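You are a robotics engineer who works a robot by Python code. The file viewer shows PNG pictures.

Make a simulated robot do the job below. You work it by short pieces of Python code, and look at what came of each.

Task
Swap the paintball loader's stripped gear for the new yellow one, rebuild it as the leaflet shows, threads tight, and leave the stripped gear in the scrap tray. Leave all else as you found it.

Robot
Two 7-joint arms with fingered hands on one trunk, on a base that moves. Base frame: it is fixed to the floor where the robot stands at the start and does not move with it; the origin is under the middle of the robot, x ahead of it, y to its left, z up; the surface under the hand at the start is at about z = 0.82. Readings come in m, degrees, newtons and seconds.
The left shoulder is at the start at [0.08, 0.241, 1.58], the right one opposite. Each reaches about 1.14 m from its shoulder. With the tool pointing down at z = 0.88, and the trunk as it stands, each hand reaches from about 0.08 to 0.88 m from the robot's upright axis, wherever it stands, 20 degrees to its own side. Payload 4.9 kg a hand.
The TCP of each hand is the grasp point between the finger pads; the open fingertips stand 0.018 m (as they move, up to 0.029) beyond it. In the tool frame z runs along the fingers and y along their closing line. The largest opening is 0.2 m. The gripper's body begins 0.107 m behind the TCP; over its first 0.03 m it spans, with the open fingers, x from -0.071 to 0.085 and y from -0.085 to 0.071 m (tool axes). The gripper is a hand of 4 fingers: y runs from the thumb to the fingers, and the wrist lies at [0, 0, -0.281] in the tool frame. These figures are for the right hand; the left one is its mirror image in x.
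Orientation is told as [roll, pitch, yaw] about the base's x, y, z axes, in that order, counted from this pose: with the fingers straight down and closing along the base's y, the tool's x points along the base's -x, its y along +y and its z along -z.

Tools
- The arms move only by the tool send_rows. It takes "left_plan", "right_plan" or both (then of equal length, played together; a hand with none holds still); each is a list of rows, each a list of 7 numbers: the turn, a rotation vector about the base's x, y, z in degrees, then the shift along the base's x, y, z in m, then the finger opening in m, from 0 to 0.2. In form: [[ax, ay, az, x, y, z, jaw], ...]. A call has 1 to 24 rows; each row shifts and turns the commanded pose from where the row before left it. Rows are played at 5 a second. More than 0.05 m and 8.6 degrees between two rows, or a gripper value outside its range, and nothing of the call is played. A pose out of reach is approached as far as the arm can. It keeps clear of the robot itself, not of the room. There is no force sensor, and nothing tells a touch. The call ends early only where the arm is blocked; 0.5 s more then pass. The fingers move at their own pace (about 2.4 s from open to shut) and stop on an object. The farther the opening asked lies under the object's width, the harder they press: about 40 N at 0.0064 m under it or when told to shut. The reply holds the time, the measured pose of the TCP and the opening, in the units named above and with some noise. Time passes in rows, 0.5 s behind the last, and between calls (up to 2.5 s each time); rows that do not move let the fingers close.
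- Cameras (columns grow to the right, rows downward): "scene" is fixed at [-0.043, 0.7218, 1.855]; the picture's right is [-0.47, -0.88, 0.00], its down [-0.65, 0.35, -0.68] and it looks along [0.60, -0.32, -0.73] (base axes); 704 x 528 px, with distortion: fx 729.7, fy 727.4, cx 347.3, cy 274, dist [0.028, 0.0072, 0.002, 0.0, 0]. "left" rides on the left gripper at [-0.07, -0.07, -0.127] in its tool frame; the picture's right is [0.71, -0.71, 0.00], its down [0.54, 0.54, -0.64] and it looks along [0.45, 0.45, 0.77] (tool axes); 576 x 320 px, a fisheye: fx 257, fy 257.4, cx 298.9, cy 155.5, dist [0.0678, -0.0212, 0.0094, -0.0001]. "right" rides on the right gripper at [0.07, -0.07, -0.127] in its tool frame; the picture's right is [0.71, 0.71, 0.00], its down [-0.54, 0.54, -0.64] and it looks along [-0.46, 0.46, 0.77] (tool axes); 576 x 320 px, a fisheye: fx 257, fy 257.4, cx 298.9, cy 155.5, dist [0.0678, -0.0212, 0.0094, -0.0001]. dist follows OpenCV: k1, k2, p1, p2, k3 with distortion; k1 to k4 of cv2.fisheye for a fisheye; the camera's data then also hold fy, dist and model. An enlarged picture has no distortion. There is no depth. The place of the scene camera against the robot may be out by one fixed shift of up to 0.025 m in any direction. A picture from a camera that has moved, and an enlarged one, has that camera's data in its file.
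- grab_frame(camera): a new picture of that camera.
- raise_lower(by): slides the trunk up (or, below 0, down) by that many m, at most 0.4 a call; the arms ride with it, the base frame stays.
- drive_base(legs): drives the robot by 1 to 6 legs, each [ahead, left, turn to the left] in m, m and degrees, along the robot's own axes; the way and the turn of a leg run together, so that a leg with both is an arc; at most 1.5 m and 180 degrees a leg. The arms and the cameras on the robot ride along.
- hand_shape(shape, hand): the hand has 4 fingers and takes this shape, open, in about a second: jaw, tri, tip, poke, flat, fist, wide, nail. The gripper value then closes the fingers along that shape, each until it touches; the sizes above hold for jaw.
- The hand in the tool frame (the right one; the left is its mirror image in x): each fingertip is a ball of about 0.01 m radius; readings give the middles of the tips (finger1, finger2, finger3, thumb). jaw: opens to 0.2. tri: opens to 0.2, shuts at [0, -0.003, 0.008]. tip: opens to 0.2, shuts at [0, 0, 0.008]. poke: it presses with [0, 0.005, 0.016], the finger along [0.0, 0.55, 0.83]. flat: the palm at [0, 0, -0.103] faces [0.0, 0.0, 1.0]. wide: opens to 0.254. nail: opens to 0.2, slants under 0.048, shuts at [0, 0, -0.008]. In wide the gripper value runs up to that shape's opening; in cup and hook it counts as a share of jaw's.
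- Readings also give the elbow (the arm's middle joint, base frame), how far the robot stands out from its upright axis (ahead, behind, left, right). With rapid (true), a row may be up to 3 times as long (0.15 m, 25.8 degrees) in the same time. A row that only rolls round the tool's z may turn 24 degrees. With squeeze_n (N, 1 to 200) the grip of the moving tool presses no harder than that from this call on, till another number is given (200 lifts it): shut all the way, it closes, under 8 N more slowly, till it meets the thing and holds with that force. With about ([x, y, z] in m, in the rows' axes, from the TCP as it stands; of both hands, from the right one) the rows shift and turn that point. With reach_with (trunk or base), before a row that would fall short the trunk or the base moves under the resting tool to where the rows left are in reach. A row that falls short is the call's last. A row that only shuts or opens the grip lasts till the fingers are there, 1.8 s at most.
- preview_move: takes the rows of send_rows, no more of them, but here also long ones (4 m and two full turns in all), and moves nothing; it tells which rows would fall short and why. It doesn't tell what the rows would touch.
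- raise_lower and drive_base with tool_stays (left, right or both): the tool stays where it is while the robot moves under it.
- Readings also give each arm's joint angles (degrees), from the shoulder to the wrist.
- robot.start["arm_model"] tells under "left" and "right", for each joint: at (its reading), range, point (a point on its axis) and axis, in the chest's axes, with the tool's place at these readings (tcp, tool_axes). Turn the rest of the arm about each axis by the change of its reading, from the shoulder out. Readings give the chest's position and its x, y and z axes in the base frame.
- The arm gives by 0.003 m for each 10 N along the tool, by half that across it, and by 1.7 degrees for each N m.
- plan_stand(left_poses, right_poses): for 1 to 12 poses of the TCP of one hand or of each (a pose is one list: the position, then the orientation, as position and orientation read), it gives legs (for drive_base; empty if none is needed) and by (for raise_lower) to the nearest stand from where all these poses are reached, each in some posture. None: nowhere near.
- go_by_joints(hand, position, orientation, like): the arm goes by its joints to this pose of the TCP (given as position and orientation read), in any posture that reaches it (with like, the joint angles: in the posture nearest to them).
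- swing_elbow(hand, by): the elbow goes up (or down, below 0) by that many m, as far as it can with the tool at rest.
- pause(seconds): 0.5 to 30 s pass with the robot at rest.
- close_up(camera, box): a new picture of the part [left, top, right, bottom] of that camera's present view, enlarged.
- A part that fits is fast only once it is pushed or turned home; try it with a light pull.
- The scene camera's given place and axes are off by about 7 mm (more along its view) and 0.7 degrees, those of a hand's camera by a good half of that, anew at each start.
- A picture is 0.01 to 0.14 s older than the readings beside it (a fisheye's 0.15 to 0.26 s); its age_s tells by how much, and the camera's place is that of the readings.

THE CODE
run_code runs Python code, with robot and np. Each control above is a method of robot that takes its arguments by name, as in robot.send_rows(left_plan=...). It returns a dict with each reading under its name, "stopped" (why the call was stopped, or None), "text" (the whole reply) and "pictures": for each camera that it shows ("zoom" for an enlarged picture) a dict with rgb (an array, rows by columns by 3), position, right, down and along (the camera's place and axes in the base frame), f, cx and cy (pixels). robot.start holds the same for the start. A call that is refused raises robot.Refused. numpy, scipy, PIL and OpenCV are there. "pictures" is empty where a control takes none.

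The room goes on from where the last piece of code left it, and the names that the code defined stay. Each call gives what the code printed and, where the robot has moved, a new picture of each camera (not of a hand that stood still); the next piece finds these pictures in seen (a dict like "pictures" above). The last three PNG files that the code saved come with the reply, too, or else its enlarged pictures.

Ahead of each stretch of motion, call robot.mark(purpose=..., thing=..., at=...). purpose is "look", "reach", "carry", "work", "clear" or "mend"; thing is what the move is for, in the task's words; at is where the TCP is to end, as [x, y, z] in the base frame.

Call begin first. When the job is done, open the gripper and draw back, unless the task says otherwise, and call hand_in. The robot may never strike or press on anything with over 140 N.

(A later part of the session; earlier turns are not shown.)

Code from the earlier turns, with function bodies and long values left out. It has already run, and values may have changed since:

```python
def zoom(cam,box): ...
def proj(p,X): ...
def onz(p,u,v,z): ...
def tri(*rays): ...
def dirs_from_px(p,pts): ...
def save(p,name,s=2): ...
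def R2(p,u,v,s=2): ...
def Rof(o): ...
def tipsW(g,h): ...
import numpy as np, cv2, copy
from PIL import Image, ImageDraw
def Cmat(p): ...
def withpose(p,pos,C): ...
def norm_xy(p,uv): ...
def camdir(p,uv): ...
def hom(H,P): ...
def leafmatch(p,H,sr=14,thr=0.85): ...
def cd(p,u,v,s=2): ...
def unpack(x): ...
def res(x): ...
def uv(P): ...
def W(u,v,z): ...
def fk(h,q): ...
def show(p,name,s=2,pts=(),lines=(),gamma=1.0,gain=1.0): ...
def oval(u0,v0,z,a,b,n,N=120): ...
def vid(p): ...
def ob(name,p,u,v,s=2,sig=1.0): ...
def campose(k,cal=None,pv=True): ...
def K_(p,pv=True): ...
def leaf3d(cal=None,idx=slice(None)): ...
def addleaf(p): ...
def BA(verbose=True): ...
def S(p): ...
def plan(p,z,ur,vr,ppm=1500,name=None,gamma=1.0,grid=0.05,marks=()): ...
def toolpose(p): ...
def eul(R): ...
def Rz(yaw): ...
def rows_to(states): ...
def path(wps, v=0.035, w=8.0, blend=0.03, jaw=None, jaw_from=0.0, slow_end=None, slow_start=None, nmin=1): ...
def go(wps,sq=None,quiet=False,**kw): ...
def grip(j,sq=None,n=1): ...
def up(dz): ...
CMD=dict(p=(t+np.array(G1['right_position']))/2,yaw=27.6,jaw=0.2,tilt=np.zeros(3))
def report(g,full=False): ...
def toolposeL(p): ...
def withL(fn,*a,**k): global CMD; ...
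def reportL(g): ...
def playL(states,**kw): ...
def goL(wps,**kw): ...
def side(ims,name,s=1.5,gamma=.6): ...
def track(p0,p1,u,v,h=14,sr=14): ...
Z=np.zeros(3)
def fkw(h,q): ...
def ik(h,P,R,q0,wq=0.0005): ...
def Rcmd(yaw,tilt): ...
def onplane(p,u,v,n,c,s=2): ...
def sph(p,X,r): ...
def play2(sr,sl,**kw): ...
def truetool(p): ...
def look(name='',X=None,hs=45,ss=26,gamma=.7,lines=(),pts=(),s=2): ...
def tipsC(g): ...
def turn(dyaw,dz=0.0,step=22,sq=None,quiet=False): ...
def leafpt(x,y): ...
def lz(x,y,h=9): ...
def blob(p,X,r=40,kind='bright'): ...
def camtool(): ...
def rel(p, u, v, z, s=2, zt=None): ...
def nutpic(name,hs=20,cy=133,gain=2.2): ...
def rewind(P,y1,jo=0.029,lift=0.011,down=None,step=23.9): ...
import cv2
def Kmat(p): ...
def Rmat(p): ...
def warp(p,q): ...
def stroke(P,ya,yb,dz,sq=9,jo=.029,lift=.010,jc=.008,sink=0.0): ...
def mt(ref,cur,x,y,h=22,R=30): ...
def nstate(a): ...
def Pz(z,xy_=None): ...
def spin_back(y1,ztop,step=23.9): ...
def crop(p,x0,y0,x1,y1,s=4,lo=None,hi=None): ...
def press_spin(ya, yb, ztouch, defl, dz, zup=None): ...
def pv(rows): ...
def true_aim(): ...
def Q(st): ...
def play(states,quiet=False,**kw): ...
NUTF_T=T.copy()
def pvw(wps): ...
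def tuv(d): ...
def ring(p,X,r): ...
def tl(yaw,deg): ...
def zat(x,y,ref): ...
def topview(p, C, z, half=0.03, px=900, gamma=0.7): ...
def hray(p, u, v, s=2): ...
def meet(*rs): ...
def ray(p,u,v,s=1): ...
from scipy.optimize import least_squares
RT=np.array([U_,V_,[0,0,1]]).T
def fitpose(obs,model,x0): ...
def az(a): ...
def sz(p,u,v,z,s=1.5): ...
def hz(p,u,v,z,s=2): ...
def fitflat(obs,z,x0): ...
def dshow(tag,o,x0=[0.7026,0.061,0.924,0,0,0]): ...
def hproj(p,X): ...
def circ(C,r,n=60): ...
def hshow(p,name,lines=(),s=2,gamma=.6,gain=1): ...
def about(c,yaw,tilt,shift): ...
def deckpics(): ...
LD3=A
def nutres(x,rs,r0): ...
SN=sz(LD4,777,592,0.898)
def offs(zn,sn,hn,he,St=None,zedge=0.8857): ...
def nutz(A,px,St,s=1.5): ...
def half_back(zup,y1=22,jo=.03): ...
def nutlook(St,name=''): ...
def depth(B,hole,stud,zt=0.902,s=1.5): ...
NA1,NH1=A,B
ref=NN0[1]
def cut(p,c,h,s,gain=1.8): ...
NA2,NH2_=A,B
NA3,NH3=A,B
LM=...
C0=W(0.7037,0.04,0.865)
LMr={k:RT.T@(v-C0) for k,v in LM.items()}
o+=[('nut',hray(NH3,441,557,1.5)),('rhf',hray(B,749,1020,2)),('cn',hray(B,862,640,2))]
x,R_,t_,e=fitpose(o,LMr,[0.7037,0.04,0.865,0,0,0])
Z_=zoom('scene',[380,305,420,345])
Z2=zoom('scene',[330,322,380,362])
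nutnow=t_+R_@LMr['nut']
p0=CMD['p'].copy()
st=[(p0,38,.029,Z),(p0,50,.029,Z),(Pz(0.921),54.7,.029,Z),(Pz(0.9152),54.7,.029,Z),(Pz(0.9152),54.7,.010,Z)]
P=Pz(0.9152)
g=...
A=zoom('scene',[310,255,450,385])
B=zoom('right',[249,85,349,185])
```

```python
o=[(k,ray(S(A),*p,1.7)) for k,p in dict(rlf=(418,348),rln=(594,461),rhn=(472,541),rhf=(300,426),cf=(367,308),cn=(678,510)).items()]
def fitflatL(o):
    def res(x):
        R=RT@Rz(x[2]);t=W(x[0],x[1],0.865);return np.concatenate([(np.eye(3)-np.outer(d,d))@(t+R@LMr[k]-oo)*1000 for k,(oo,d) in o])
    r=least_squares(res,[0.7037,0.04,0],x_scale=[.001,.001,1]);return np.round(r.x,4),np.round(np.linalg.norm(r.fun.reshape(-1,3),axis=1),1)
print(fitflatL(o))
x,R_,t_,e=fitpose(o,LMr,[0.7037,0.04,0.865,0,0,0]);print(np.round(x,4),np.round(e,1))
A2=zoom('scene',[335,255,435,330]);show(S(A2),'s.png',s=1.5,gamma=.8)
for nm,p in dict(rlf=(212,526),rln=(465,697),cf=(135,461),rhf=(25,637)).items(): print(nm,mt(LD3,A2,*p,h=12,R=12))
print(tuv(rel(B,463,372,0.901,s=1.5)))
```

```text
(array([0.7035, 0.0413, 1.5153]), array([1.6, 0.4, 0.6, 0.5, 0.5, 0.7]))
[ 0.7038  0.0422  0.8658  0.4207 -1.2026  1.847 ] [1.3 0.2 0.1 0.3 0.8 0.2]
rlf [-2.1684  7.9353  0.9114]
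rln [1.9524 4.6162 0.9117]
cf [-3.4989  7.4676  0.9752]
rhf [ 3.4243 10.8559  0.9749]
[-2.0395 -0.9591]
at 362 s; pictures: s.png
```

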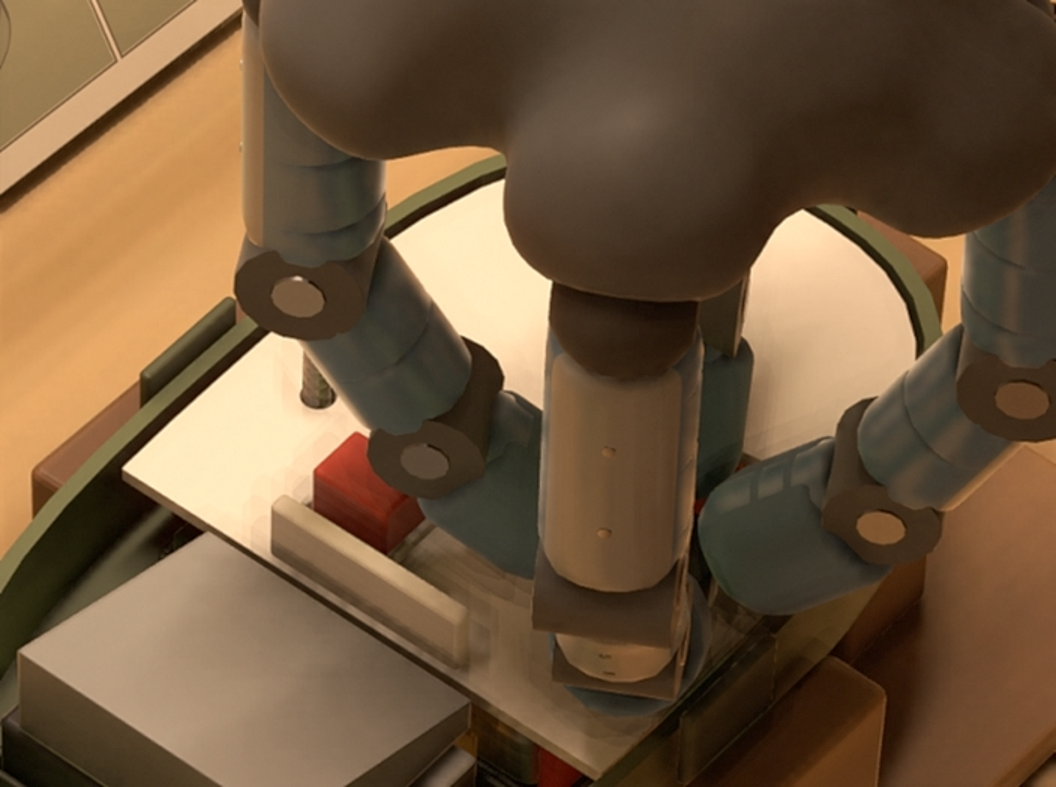

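```python
p0=CMD['p'].copy();y0=CMD['yaw'];xy=np.array([0.6186,0.2536])
robot.mark(purpose='work',thing='thumb nut',at=Pz(0.909).tolist())
g=play([(p0,y0,.03,Z),(Pz(0.920),y0+3,.03,Z),(Pz(0.9265),y0+8,.03,Z)],quiet=True);report(g)
A,B=nutlook(SN);NA4,NH4=A,B;Y4=CMD['yaw']
```

```text
t 364.2 stop None | cmd [0.6186 0.2536 0.9265] yaw 57.7 | read-cmd [-0.1  0.5  0.4] ori [-0.1, 0.1, 58.0] open 0.0302 | cam-cmd [0.3 0.5 2.3] [-0.04  0.04 58.02]
   q [-52.0, 7.3, 36.2, 99.5, -4.5, -105.2, -105.5] tips [[0.0248, -0.0006, 0.0077], [-0.0002, 0.0253, 0.008], [-0.0237, 0.001, 0.0079], [0.0, -0.0254, 0.0077]]
at 364 s; pictures: scene, right, s.png, h.png
```

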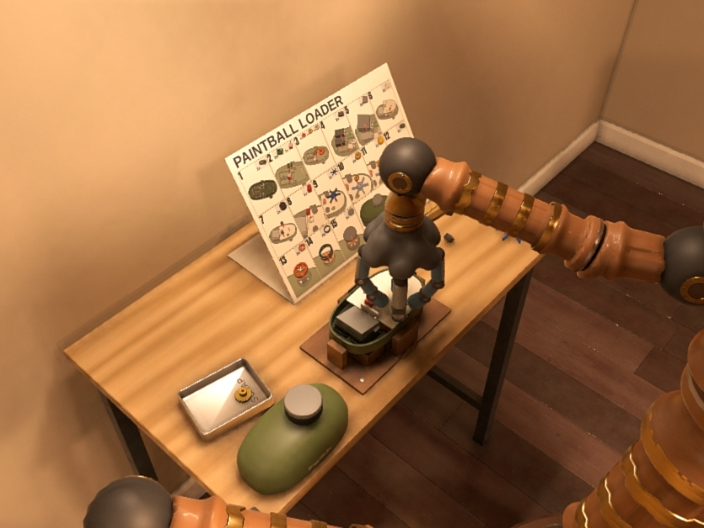

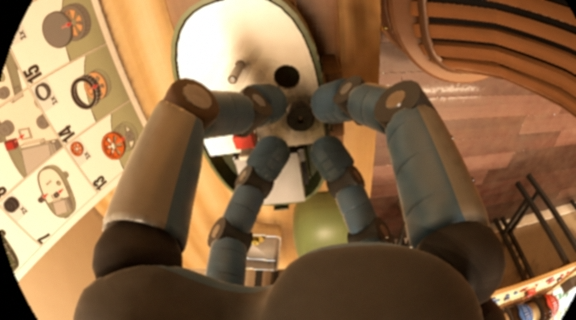

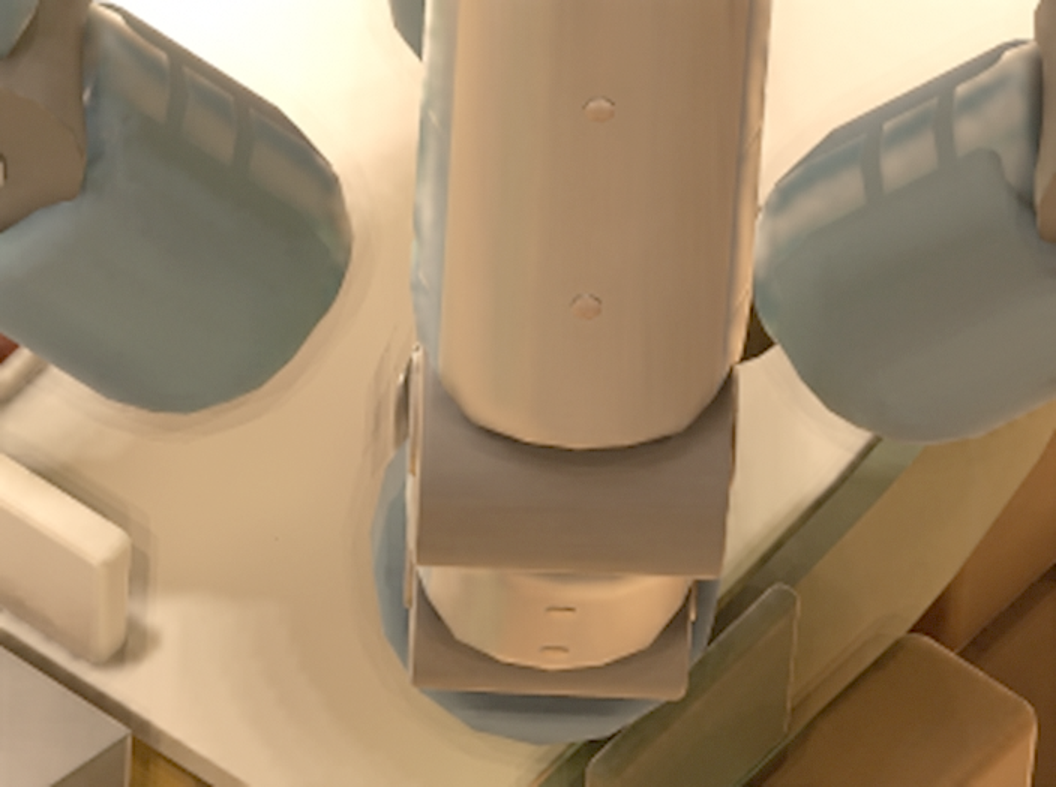

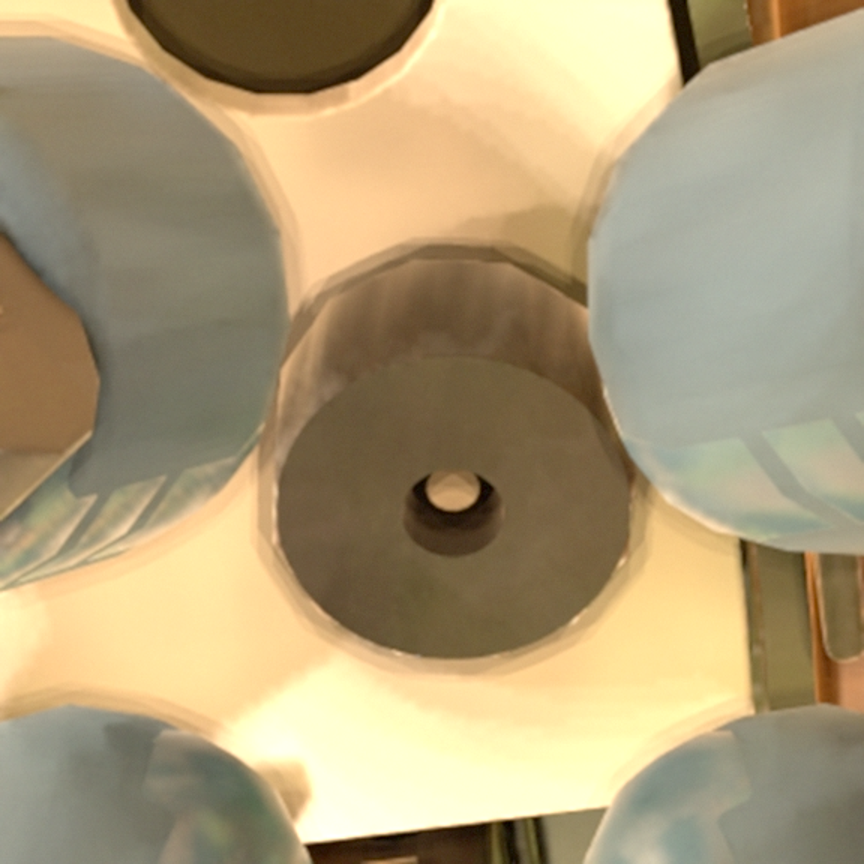

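```python
def facet(B,hole,verts,zt=0.901,s=1.5):
    H_=hz(B,*hole,zt,s);out=[]
    for p in verts:
        d=tuv(hz(B,*p,zt-0.0105,s)-H_);out.append((round(np.degrees(np.arctan2(d[1],d[0])),1),round(np.hypot(*d),1)))
    return out
print('now',facet(NH4,(454,512),[(412,259),(500,261)]))
keep={k:np.copy(v) for k,v in CMD.items()}
CMD['p']=np.array([0.6188,0.2536,0.928]);CMD['yaw']=22.
print('before hard stroke',facet(NH2_,(476,482),[(385,246),(470,226),(555,241)]))
CMD['p']=np.array([0.6203,0.2528,0.929])
print('two turns earlier',facet(NH1,(512,488),[(420,256),(508,234)],zt=0.9026))
CMD['p']=keep['p'];CMD['yaw']=float(keep['yaw'])
k=NH4['f']/ref['f']
Image.fromarray(np.hstack([cut(ref,(281.5,207.7),32,500),cut(NH2_,(317.3,321.3),32*k,500),cut(NH4,(302.6,341.3),32*k,500)])).save('cmp.png')
```

```text
now [(np.float64(-83.3), np.float64(10.3)), (np.float64(-111.2), np.float64(10.3))]
before hard stroke [(np.float64(-102.7), np.float64(10.4)), (np.float64(-130.4), np.float64(10.3)), (np.float64(-157.8), np.float64(10.4))]
two turns earlier [(np.float64(-101.8), np.float64(10.2)), (np.float64(-131.1), np.float64(10.1))]
at 364 s; pictures: cmp.png
```

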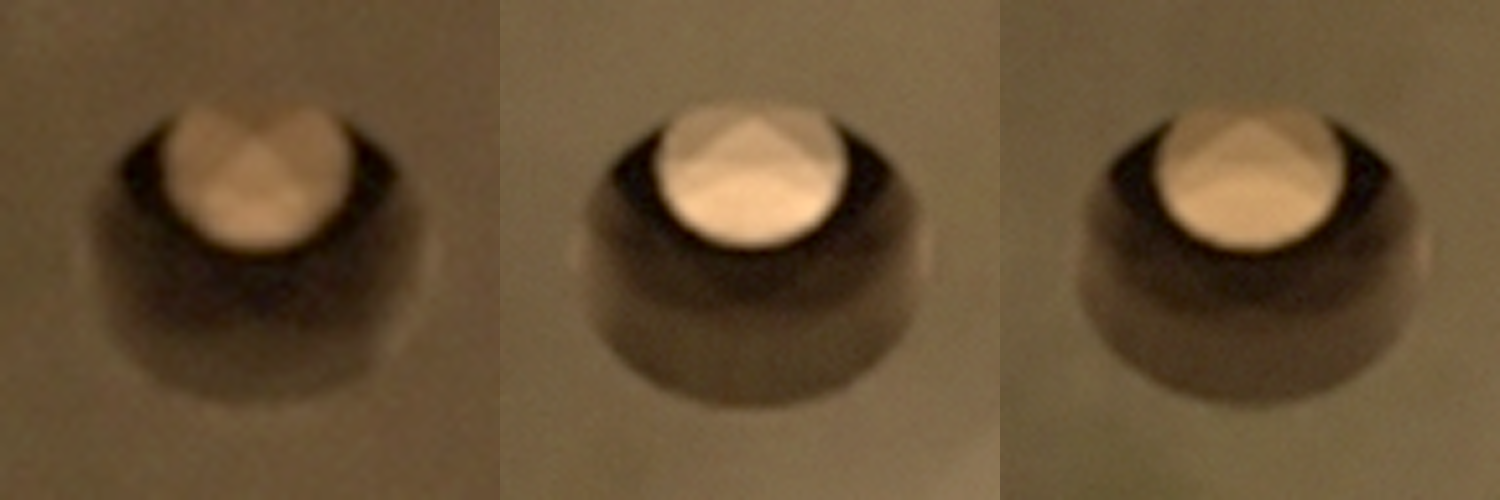

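```python
def firm(ztouch,defl,dyaw,zup=0.9265):
    y0=CMD['yaw']
    g=play([(Pz(CMD['p'][2]),y0,.004,Z),(Pz(ztouch-0.002),y0,.004,Z),(Pz(ztouch-defl*.7),y0,.004,Z),(Pz(ztouch-defl),y0,.004,Z)],quiet=True,squeeze_n=40)
    g=turn(dyaw,step=14,quiet=True);report(g);y1=CMD['yaw']
    g=play([(Pz(ztouch-0.004),y1,.004,Z),(Pz(ztouch-0.004),y1,.031,Z),(Pz(ztouch+0.001),y1,.031,Z),(Pz(zup),y1,.031,Z)],quiet=True);report(g)
firm(0.9215,0.0125,-69.2)
A,B=nutlook(SN);NA5,NH5=A,B
```

```text
t 367.6 stop None | cmd [0.6186 0.2536 0.909 ] yaw -11.5 | read-cmd [-0.5  0.9 13.4] ori [0.0, 0.0, -10.7] open 0.0037 | cam-cmd [ 0.7  1.8 13.4] [  0.21  -0.11 -10.8 ]
   q [-57.0, 7.9, 42.3, 98.5, -5.4, -104.1, -37.9] tips [[0.0091, -0.0032, 0.0071], [0.0017, 0.0147, 0.0094], [-0.0096, 0.0012, 0.0069], [0.0002, -0.0153, 0.009]]
t 369.1 stop None | cmd [0.6186 0.2536 0.9265] yaw -11.5 | read-cmd [-1.1  1.   1.4] ori [-0.1, 0.1, -11.3] open 0.0309 | cam-cmd [2.7 1.4 1.8] [  0.16  -0.08 -11.19]
   q [-57.0, 7.7, 42.0, 99.6, -5.4, -105.2, -37.2] tips [[0.0256, -0.0003, 0.0075], [-0.0003, 0.0252, 0.0077], [-0.0264, -0.0002, 0.0077], [-0.0002, -0.0257, 0.0077]]
at 369 s; pictures: scene, right, s.png, h.png
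```

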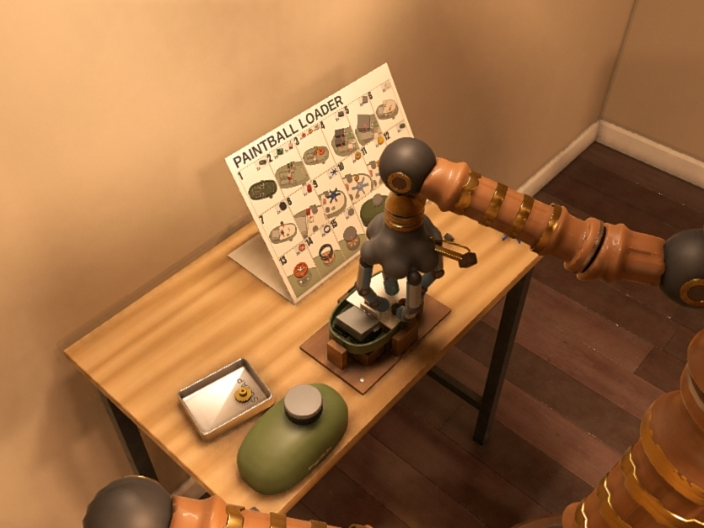

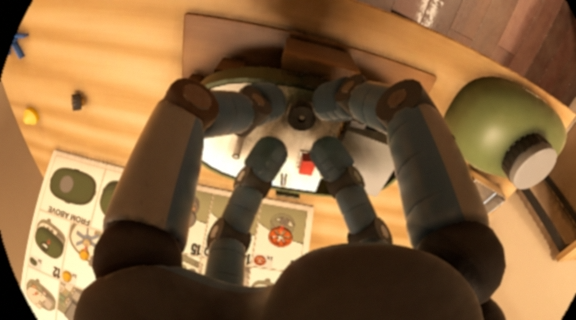

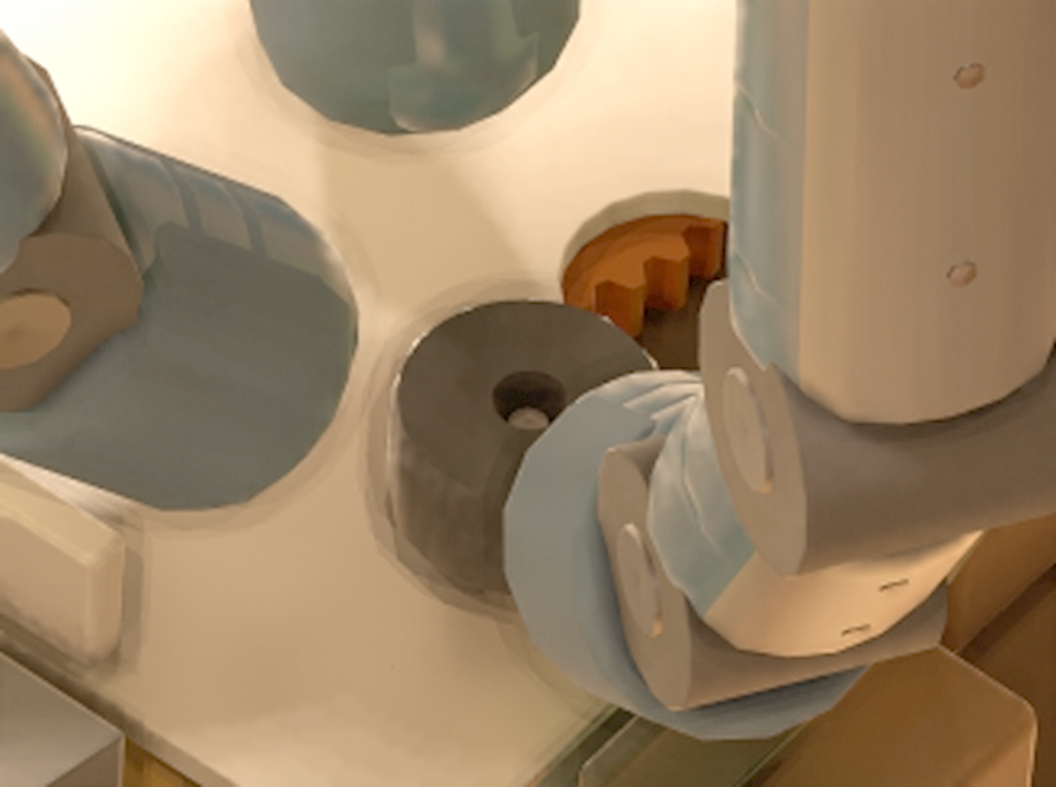

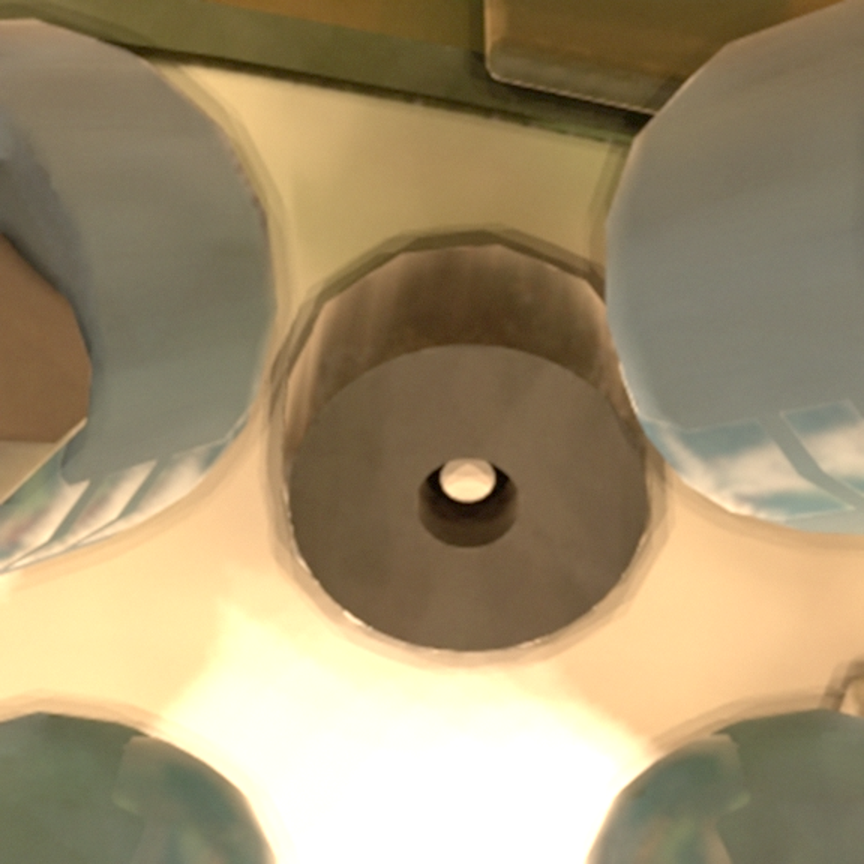

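```python
print('now',facet(NH5,(468,503),[(407,250),(494,243),(580,277)]))
Image.fromarray(np.hstack([cut(ref,(281.5,207.7),32,500),cut(NH4,(302.6,341.3),32*k,500),cut(NH5,(312,335.3),32*k,500)])).save('cmp.png')
A2=zoom('scene',[335,255,435,330]);show(S(A2),'s.png',s=1.5,gamma=.8)
for nm,p in dict(rlf=(212,526),rln=(465,697),cf=(135,461),rhf=(25,637)).items(): print(nm,mt(LD3,A2,*p,h=12,R=12))
```

```text
now [(np.float64(-146.9), np.float64(10.6)), (np.float64(-173.7), np.float64(10.6)), (np.float64(157.0), np.float64(10.5))]
rlf [-3.9525  7.5058  0.9131]
rln [-0.0291  5.7594  0.9483]
cf [-4.9687  7.1319  0.9761]
rhf [-0.2153 10.0817  0.9791]
at 369 s; pictures: cmp.png, s.png
```

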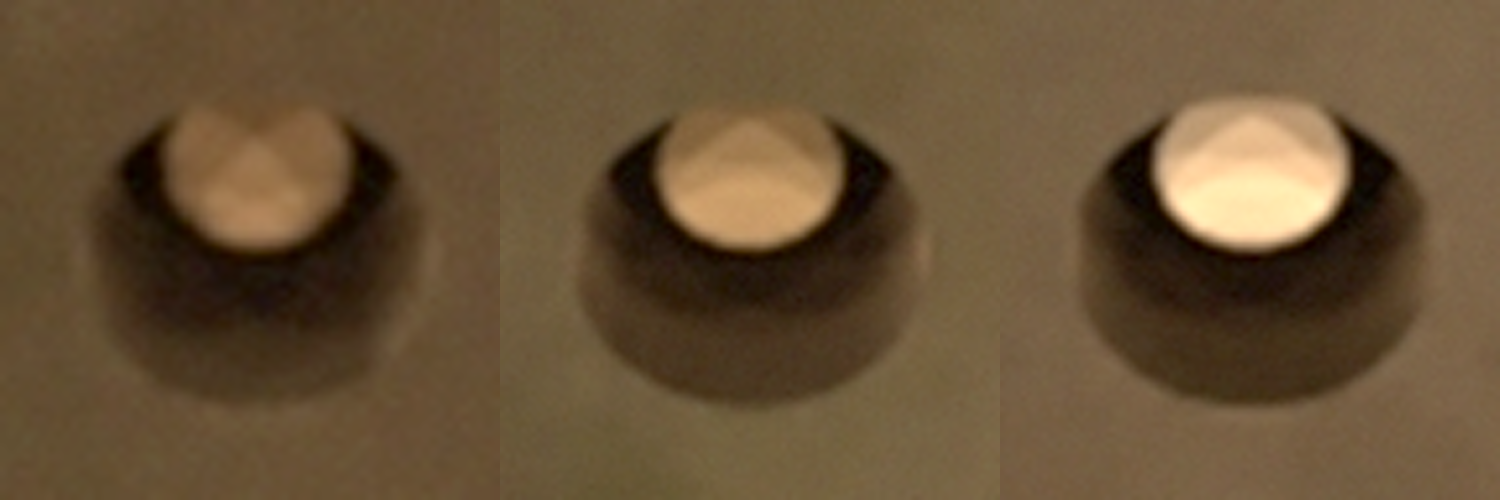

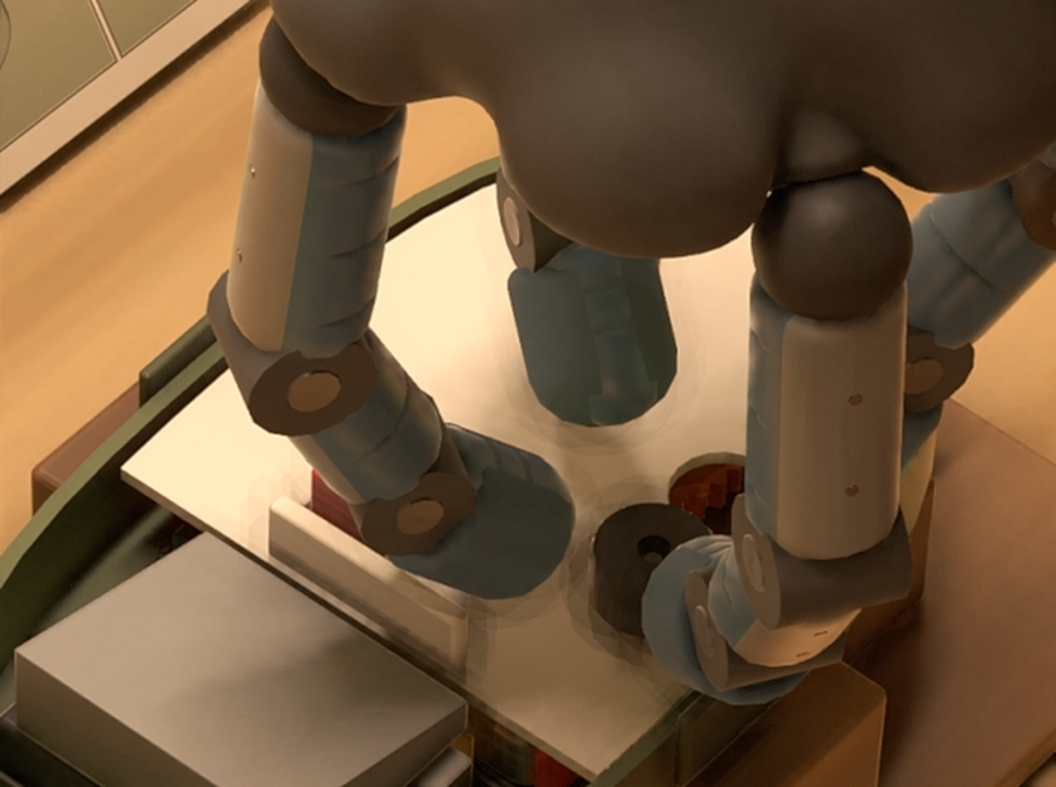

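```python
from scipy.ndimage import map_coordinates,gaussian_filter
def fitdepth(p,c0,zt=0.901,dbg=None):
    P=K_(p);g_=gaussian_filter(cv2.cvtColor(p['rgb'],cv2.COLOR_RGB2GRAY).astype(float),p['f']/2149*0.8)
    o,d=ray(P,*c0);C=o+d*(zt-o[2])/d[2];hdir=d[:2]/np.linalg.norm(d[:2]);tn=np.linalg.norm(d[:2])/-d[2];e1=np.array([*hdir,0]);e2=np.array([-hdir[1],hdir[0],0]);pts=[]
    def edges(C,r0,r1,angs,sign):
        out=[]
        for a in np.radians(angs):
            rr=np.linspace(r0,r1,60);dv=np.cos(a)*e1+np.sin(a)*e2;q=proj(P,C+rr[:,None]*dv)
            I=map_coordinates(g_,[q[:,1],q[:,0]],order=3);G=np.gradient(I)*sign;j=np.argmax(G[2:-2])+2
            lo,hi=max(j-6,0),min(j+7,60);w=np.clip(G[lo:hi]-.5*G[j],0,None)
            if G[j]<=0: continue
            r=(rr[lo:hi]*w).sum()/w.sum();out.append((C+r*dv,G[j]))
        return out
    def circfit(E,C,r,fix=None):
        X=np.array([e[0] for e in E])[:,:2];f=lambda x:(np.linalg.norm(X-x[:2],axis=1)-(x[2] if fix is None else fix))*1000
        s=least_squares(f,[C[0],C[1],r],x_scale=.001,loss='soft_l1',f_scale=.03);return np.array([*s.x[:2],zt]),s.x[2],np.median(np.abs(s.fun))
    for it in range(2):
        E=edges(C,.0022,.0035,np.r_[-50:51:5,105:140:3,-105:-140:-3],1);C,rh,e_h=circfit(E,C,.0028)
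    Cs=C-e1*.0016
    for it in range(2):
        E2=edges(Cs,.0009,.0022,np.r_[-100:101:5],-1);Cs,rs,e_s=circfit(E2,Cs,.0015)
    off=(C-Cs)@e1;Hc=o[2]-zt;Lh=(C-o)@e1;dd=Hc*off/(Lh-off)
    return round(dd*1000,3),'rh %.2f rs %.2f'%(rh*1000,rs*1000),round(e_h,3),round(e_s,3),'tan %.3f'%tn
for nm,p,c in [('ref',ref,(281.5,207.7)),('2 turns',NH1,(341,325)),('pre-hard',NH2_,(317.3,321.3)),('post-hard',NH4,(302.6,341.3)),('now',NH5,(312,335.3))]: print(nm,fitdepth(p,c))
for i in range(3):
    b=zoom('right',[299-17,114-17,299+17,114+17]);print('again',fitdepth(b,(312,335.3)))
```

```text
ref (np.float64(2.714), 'rh 2.78 rs 1.45', np.float64(0.028), np.float64(0.006), 'tan 0.631')
2 turns (np.float64(2.423), 'rh 2.87 rs 1.05', np.float64(0.01), np.float64(0.09), 'tan 0.614')
pre-hard (np.float64(2.918), 'rh 2.83 rs 1.47', np.float64(0.011), np.float64(0.003), 'tan 0.618')
post-hard (np.float64(2.738), 'rh 2.85 rs 1.47', np.float64(0.013), np.float64(0.005), 'tan 0.631')
now (np.float64(2.741), 'rh 2.88 rs 1.50', np.float64(0.009), np.float64(0.004), 'tan 0.633')
again (np.float64(2.738), 'rh 2.88 rs 1.50', np.float64(0.011), np.float64(0.004), 'tan 0.633')
again (np.float64(2.746), 'rh 2.88 rs 1.50', np.float64(0.006), np.float64(0.003), 'tan 0.633')
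again (np.float64(2.742), 'rh 2.88 rs 1.50', np.float64(0.007), np.float64(0.003), 'tan 0.633')
at 369 s; pictures: 926_zoom.png, 927_zoom.png, 928_zoom.png
```

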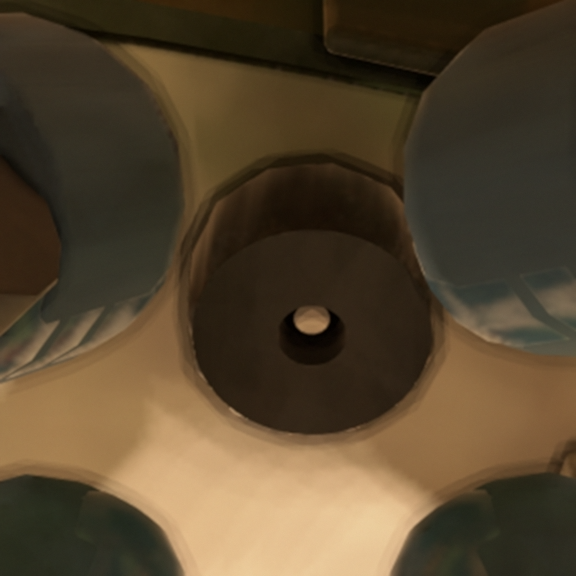

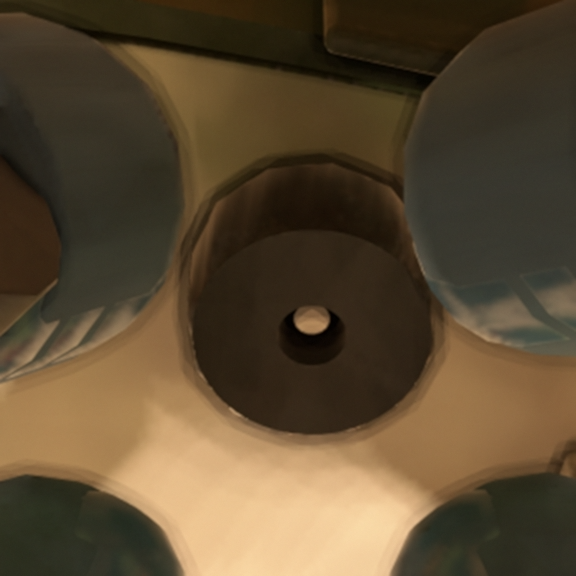

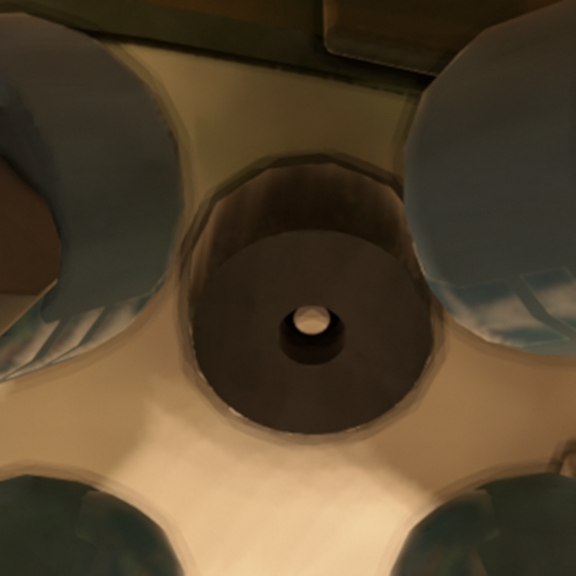

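```python
e_=az(-105);Ct=W(0.7418,-0.2347,0.8315);PV=Ct-0.0065*e_;PV[2]=0
H1_=PV+(0.016-0.025)*e_+[0,0,0.872];YF=4.7;print(uv(H1_),uv(NUTF_T))
robot.mark(purpose='mend',thing='tipped thumb nut',at=(H1_-[0,0,.017]).tolist())
wps=[(W(0.670,0.015,0.948),-10),(W(0.725,-0.15,0.935),1),(H1_+[0,0,.012],YF),(H1_,YF)]
st=path(wps,v=.04,w=8,blend=.025)
for s in st: print(np.round(uv(s[0]),4),round(s[1],1),round(s[2],4))
g=play(st,quiet=True,squeeze_n=4);report(g)
A,B=look('',X=Ct+[0,0,.01],ss=26,hs=50)
```

```text
[ 0.7458 -0.2197  0.872 ] [ 0.745  -0.215   0.8378]
[0.6701 0.0169 0.9427] -10.2 0.031
[ 0.6806 -0.0169  0.9455] -7.9 0.031
[ 0.693  -0.054   0.9426] -5.4 0.031
[ 0.7054 -0.0911  0.9396] -2.9 0.031
[ 0.7177 -0.1282  0.9367] -0.5 0.031
[ 0.729  -0.1634  0.9248] 1.7 0.031
[ 0.738  -0.1934  0.9032] 3.3 0.031
[ 0.7441 -0.2139  0.8871] 4.4 0.031
[ 0.7458 -0.2197  0.872 ] 4.7 0.031
t 371.4 stop None | cmd [0.7762 0.0445 0.872 ] yaw 4.7 | read-cmd [ 0.4 -0.3  0.1] ori [-0.2, 0.4, 5.1] open 0.0309 | cam-cmd [1.2 0.6 1.4] [-0.19  0.37  5.13]
   q [-32.8, 12.5, 52.2, 88.8, -10.0, -96.7, -87.2] tips [[0.0256, -0.0003, 0.0075], [-0.0003, 0.0252, 0.0077], [-0.0264, -0.0002, 0.0077], [-0.0002, -0.0257, 0.0077]]
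at 371 s; pictures: scene, right, s.png, h.png
```

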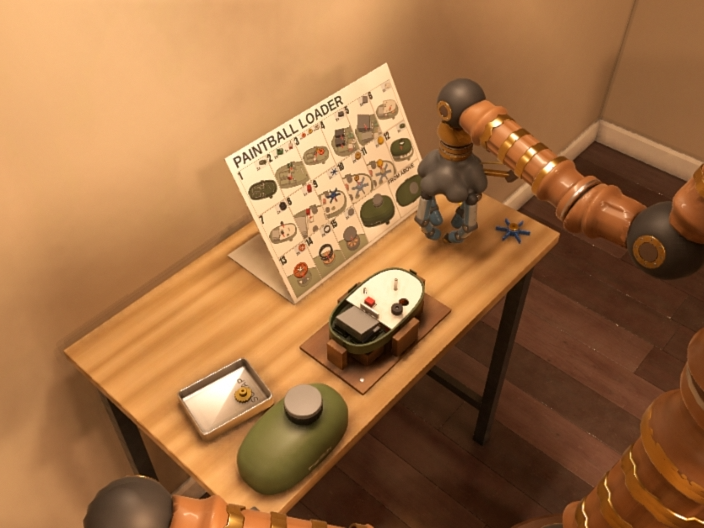

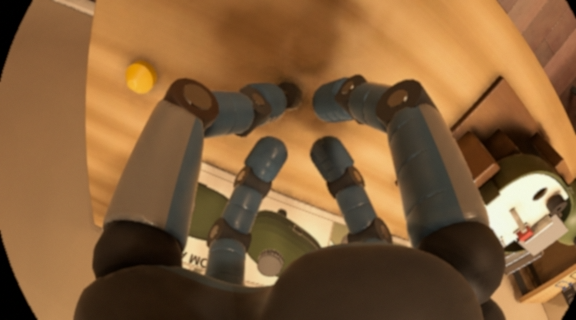

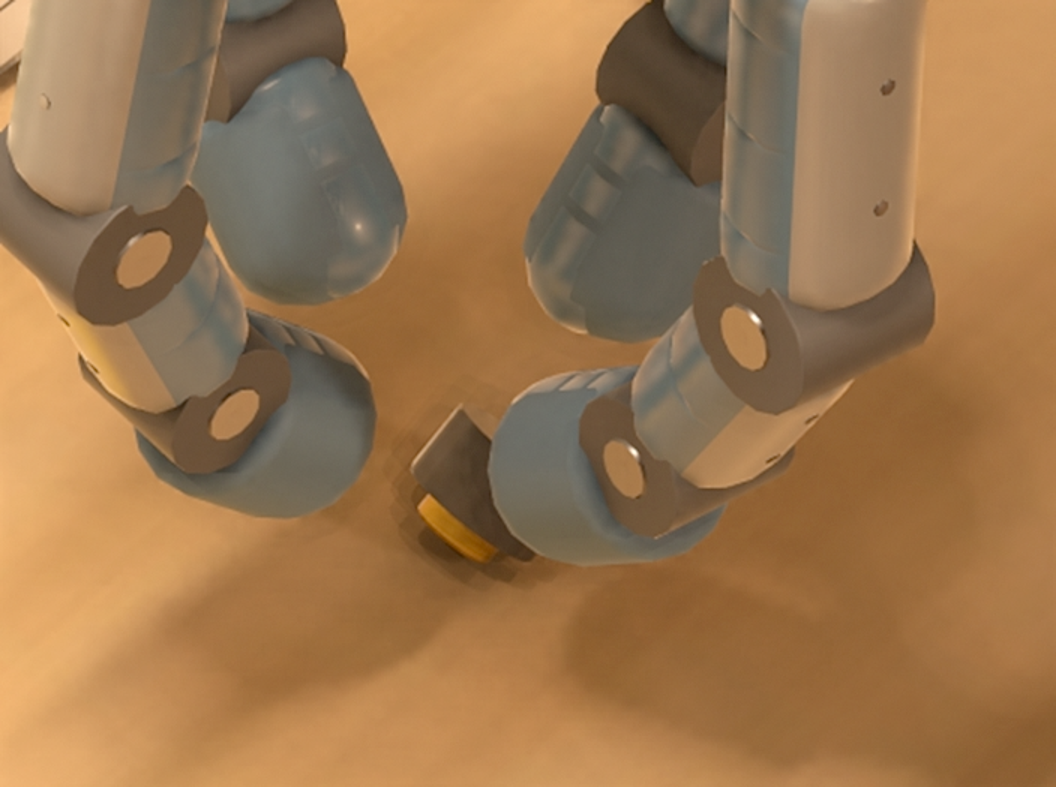

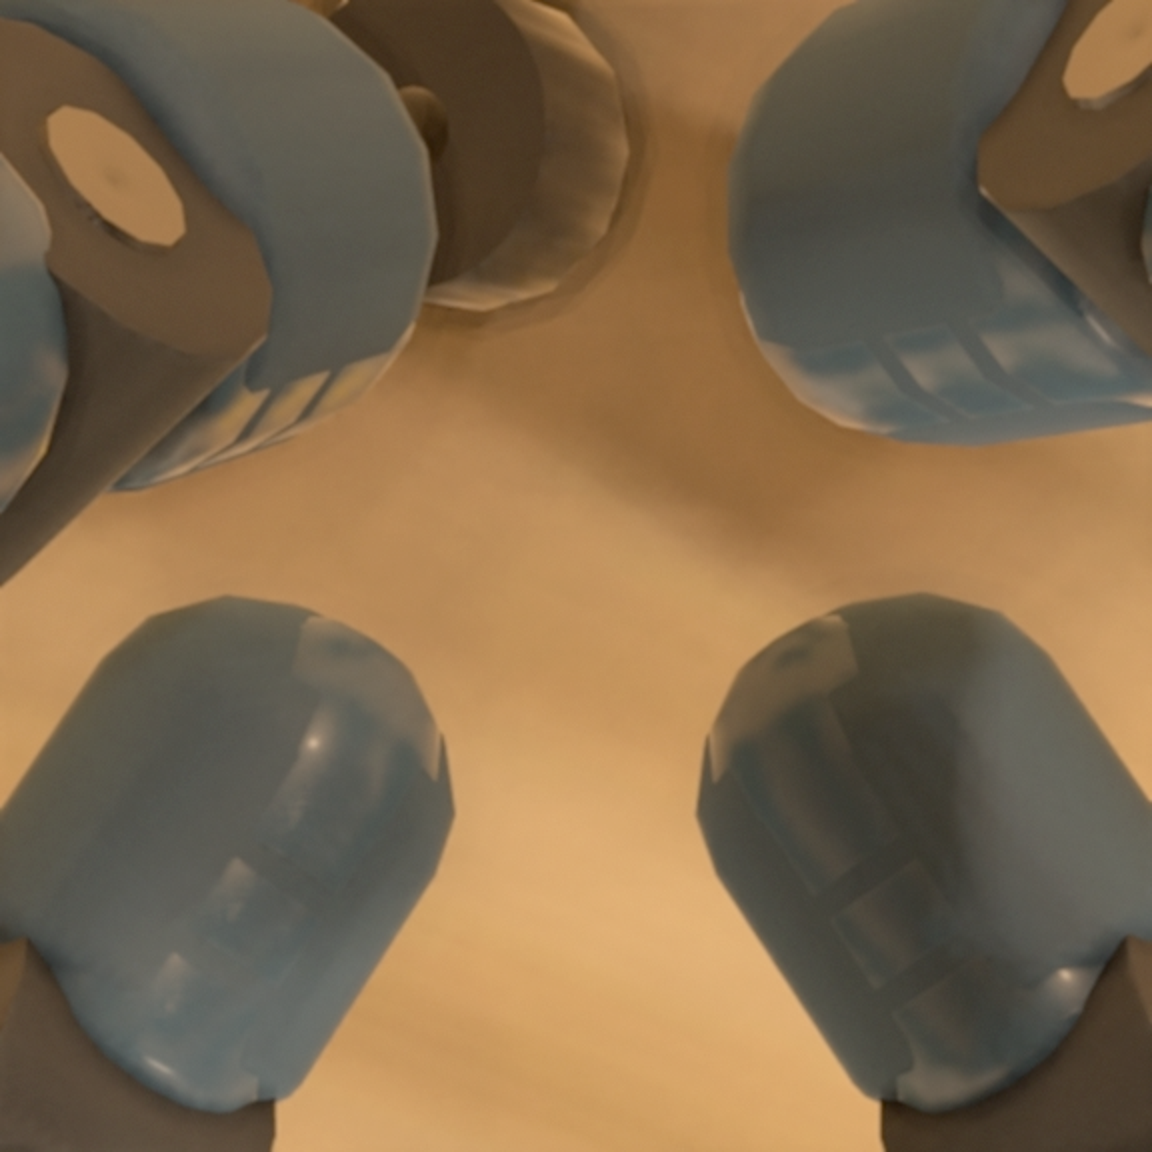

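```python
lat=np.cross([0,0,1],e_)
for z in (0.8305,0.8315,0.833):
    d=rel(B,412,124,z);print(z,'along',d@e_*1000,'lateral',d@lat*1000)
d=rel(B,412,124,0.8322);PV=(CMD['p']+d-0.0065*e_)*[1,1,0];print(uv(PV))
def hp(s,z): return PV+(s-0.0257)*e_+[0,0,z]
st=[(hp(0.015,0.862),YF,.031,Z),(hp(0.012,0.8555),YF,.031,Z)]+[(hp(s,0.8545),YF,.031,Z) for s in (0.009,0.006,0.003,0.0,-0.002)]
g=play(st,quiet=True);report(g)
A,B=look('',X=Ct+[0,0,.01],ss=26,hs=50)
```

```text
0.8305 along 15.85872906878882 lateral 0.2373477881937986
0.8315 along 16.168250456747625 lateral -0.1633523978659566
0.833 along 16.632532538685798 lateral -0.7644026769555382
[ 0.7428 -0.2292  0.    ]
t 373.1 stop None | cmd [0.7743 0.0622 0.8545] yaw 4.7 | read-cmd [-1.3  1.2  1. ] ori [-0.3, 0.2, 5.0] open 0.0309 | cam-cmd [0.8 0.8 0.9] [-0.24  0.23  5.07]
   q [-33.4, 12.9, 51.2, 85.9, -10.2, -94.1, -85.1] tips [[0.0256, -0.0003, 0.0075], [-0.0003, 0.0252, 0.0077], [-0.0264, -0.0002, 0.0077], [-0.0002, -0.0257, 0.0077]]
at 373 s; pictures: scene, right, s.png, h.png
```

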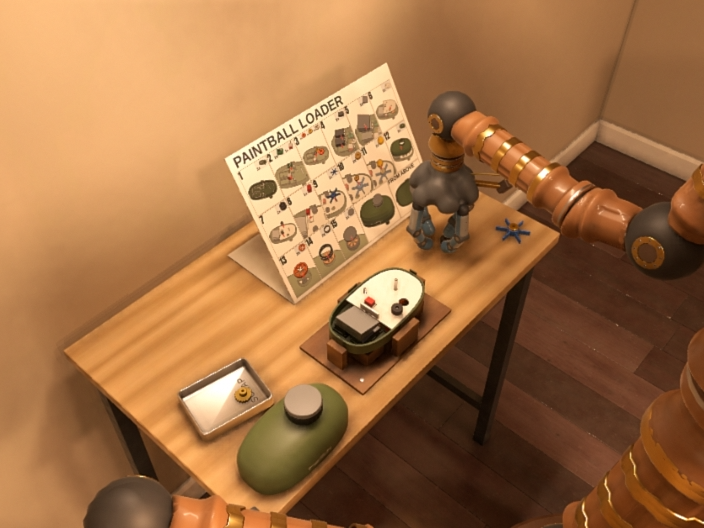

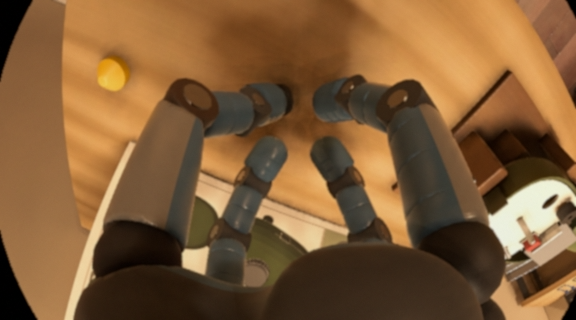

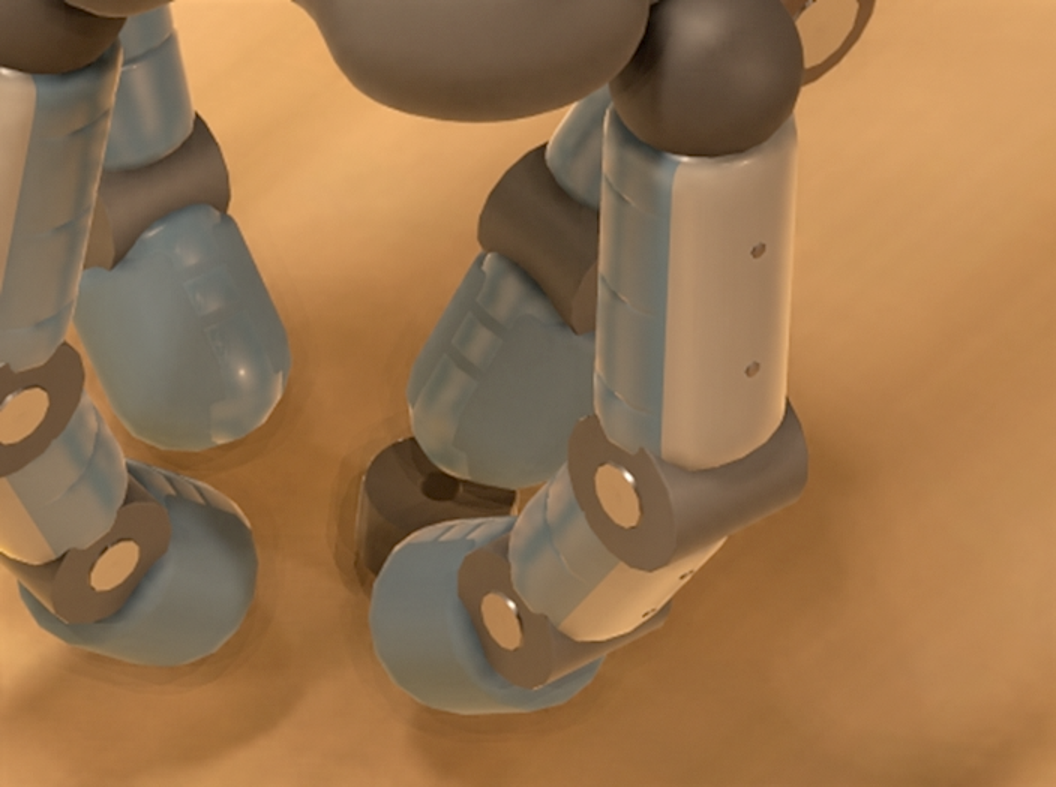

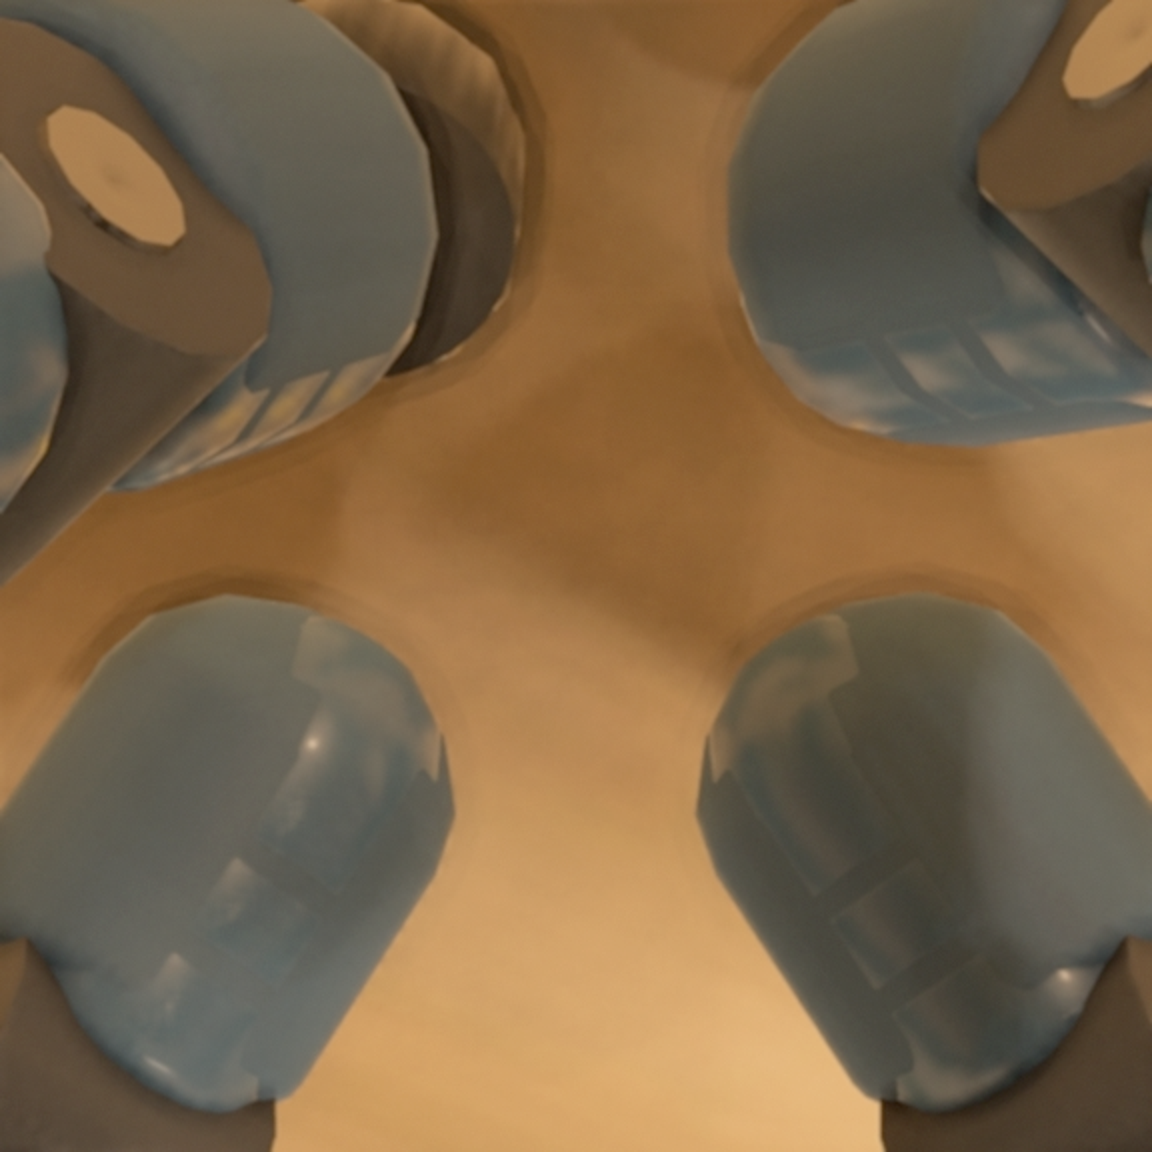

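```python
d=rel(B,358,230,0.8338);print(tuv(d),uv(CMD['p']+d),uv(sz(A,440,486,0.8338)))
xy=(CMD['p']+d)[:2];p0=CMD['p'].copy()
robot.mark(purpose='reach',thing='thumb nut',at=Pz(0.8418).tolist())
st=[(p0*.7+Pz(0.8545)*.3+[0,0,.004],YF,.032,Z),(p0*.15+Pz(0.8545)*.85+[0,0,.003],YF,.032,Z),(Pz(0.853),YF,.032,Z),(Pz(0.8455),YF,.032,Z),(Pz(0.8418),YF,.032,Z)]
st=[(p,y,.031,t) for p,y,j,t in st]
g=play(st,quiet=True);report(g)
B=zoom('right',[249,85,349,185]);show(K_(B),'h.png',s=1.5,gamma=.7)
```

```text
[ -6.1191 -19.0057] [ 0.7438 -0.2215  0.8545] [ 0.7457 -0.2203  0.8338]
t 374.6 stop None | cmd [0.7749 0.0422 0.8418] yaw 4.7 | read-cmd [ 0.7 -0.1 -0.2] ori [-0.2, 0.2, 5.0] open 0.0309 | cam-cmd [ 1.8 -0.1  1.7] [-0.27  0.28  5.08]
   q [-31.6, 12.1, 51.4, 84.8, -9.6, -92.6, -86.8] tips [[0.0256, -0.0003, 0.0075], [-0.0003, 0.0252, 0.0077], [-0.0264, -0.0002, 0.0077], [-0.0002, -0.0257, 0.0077]]
at 375 s; pictures: scene, right, h.png
```

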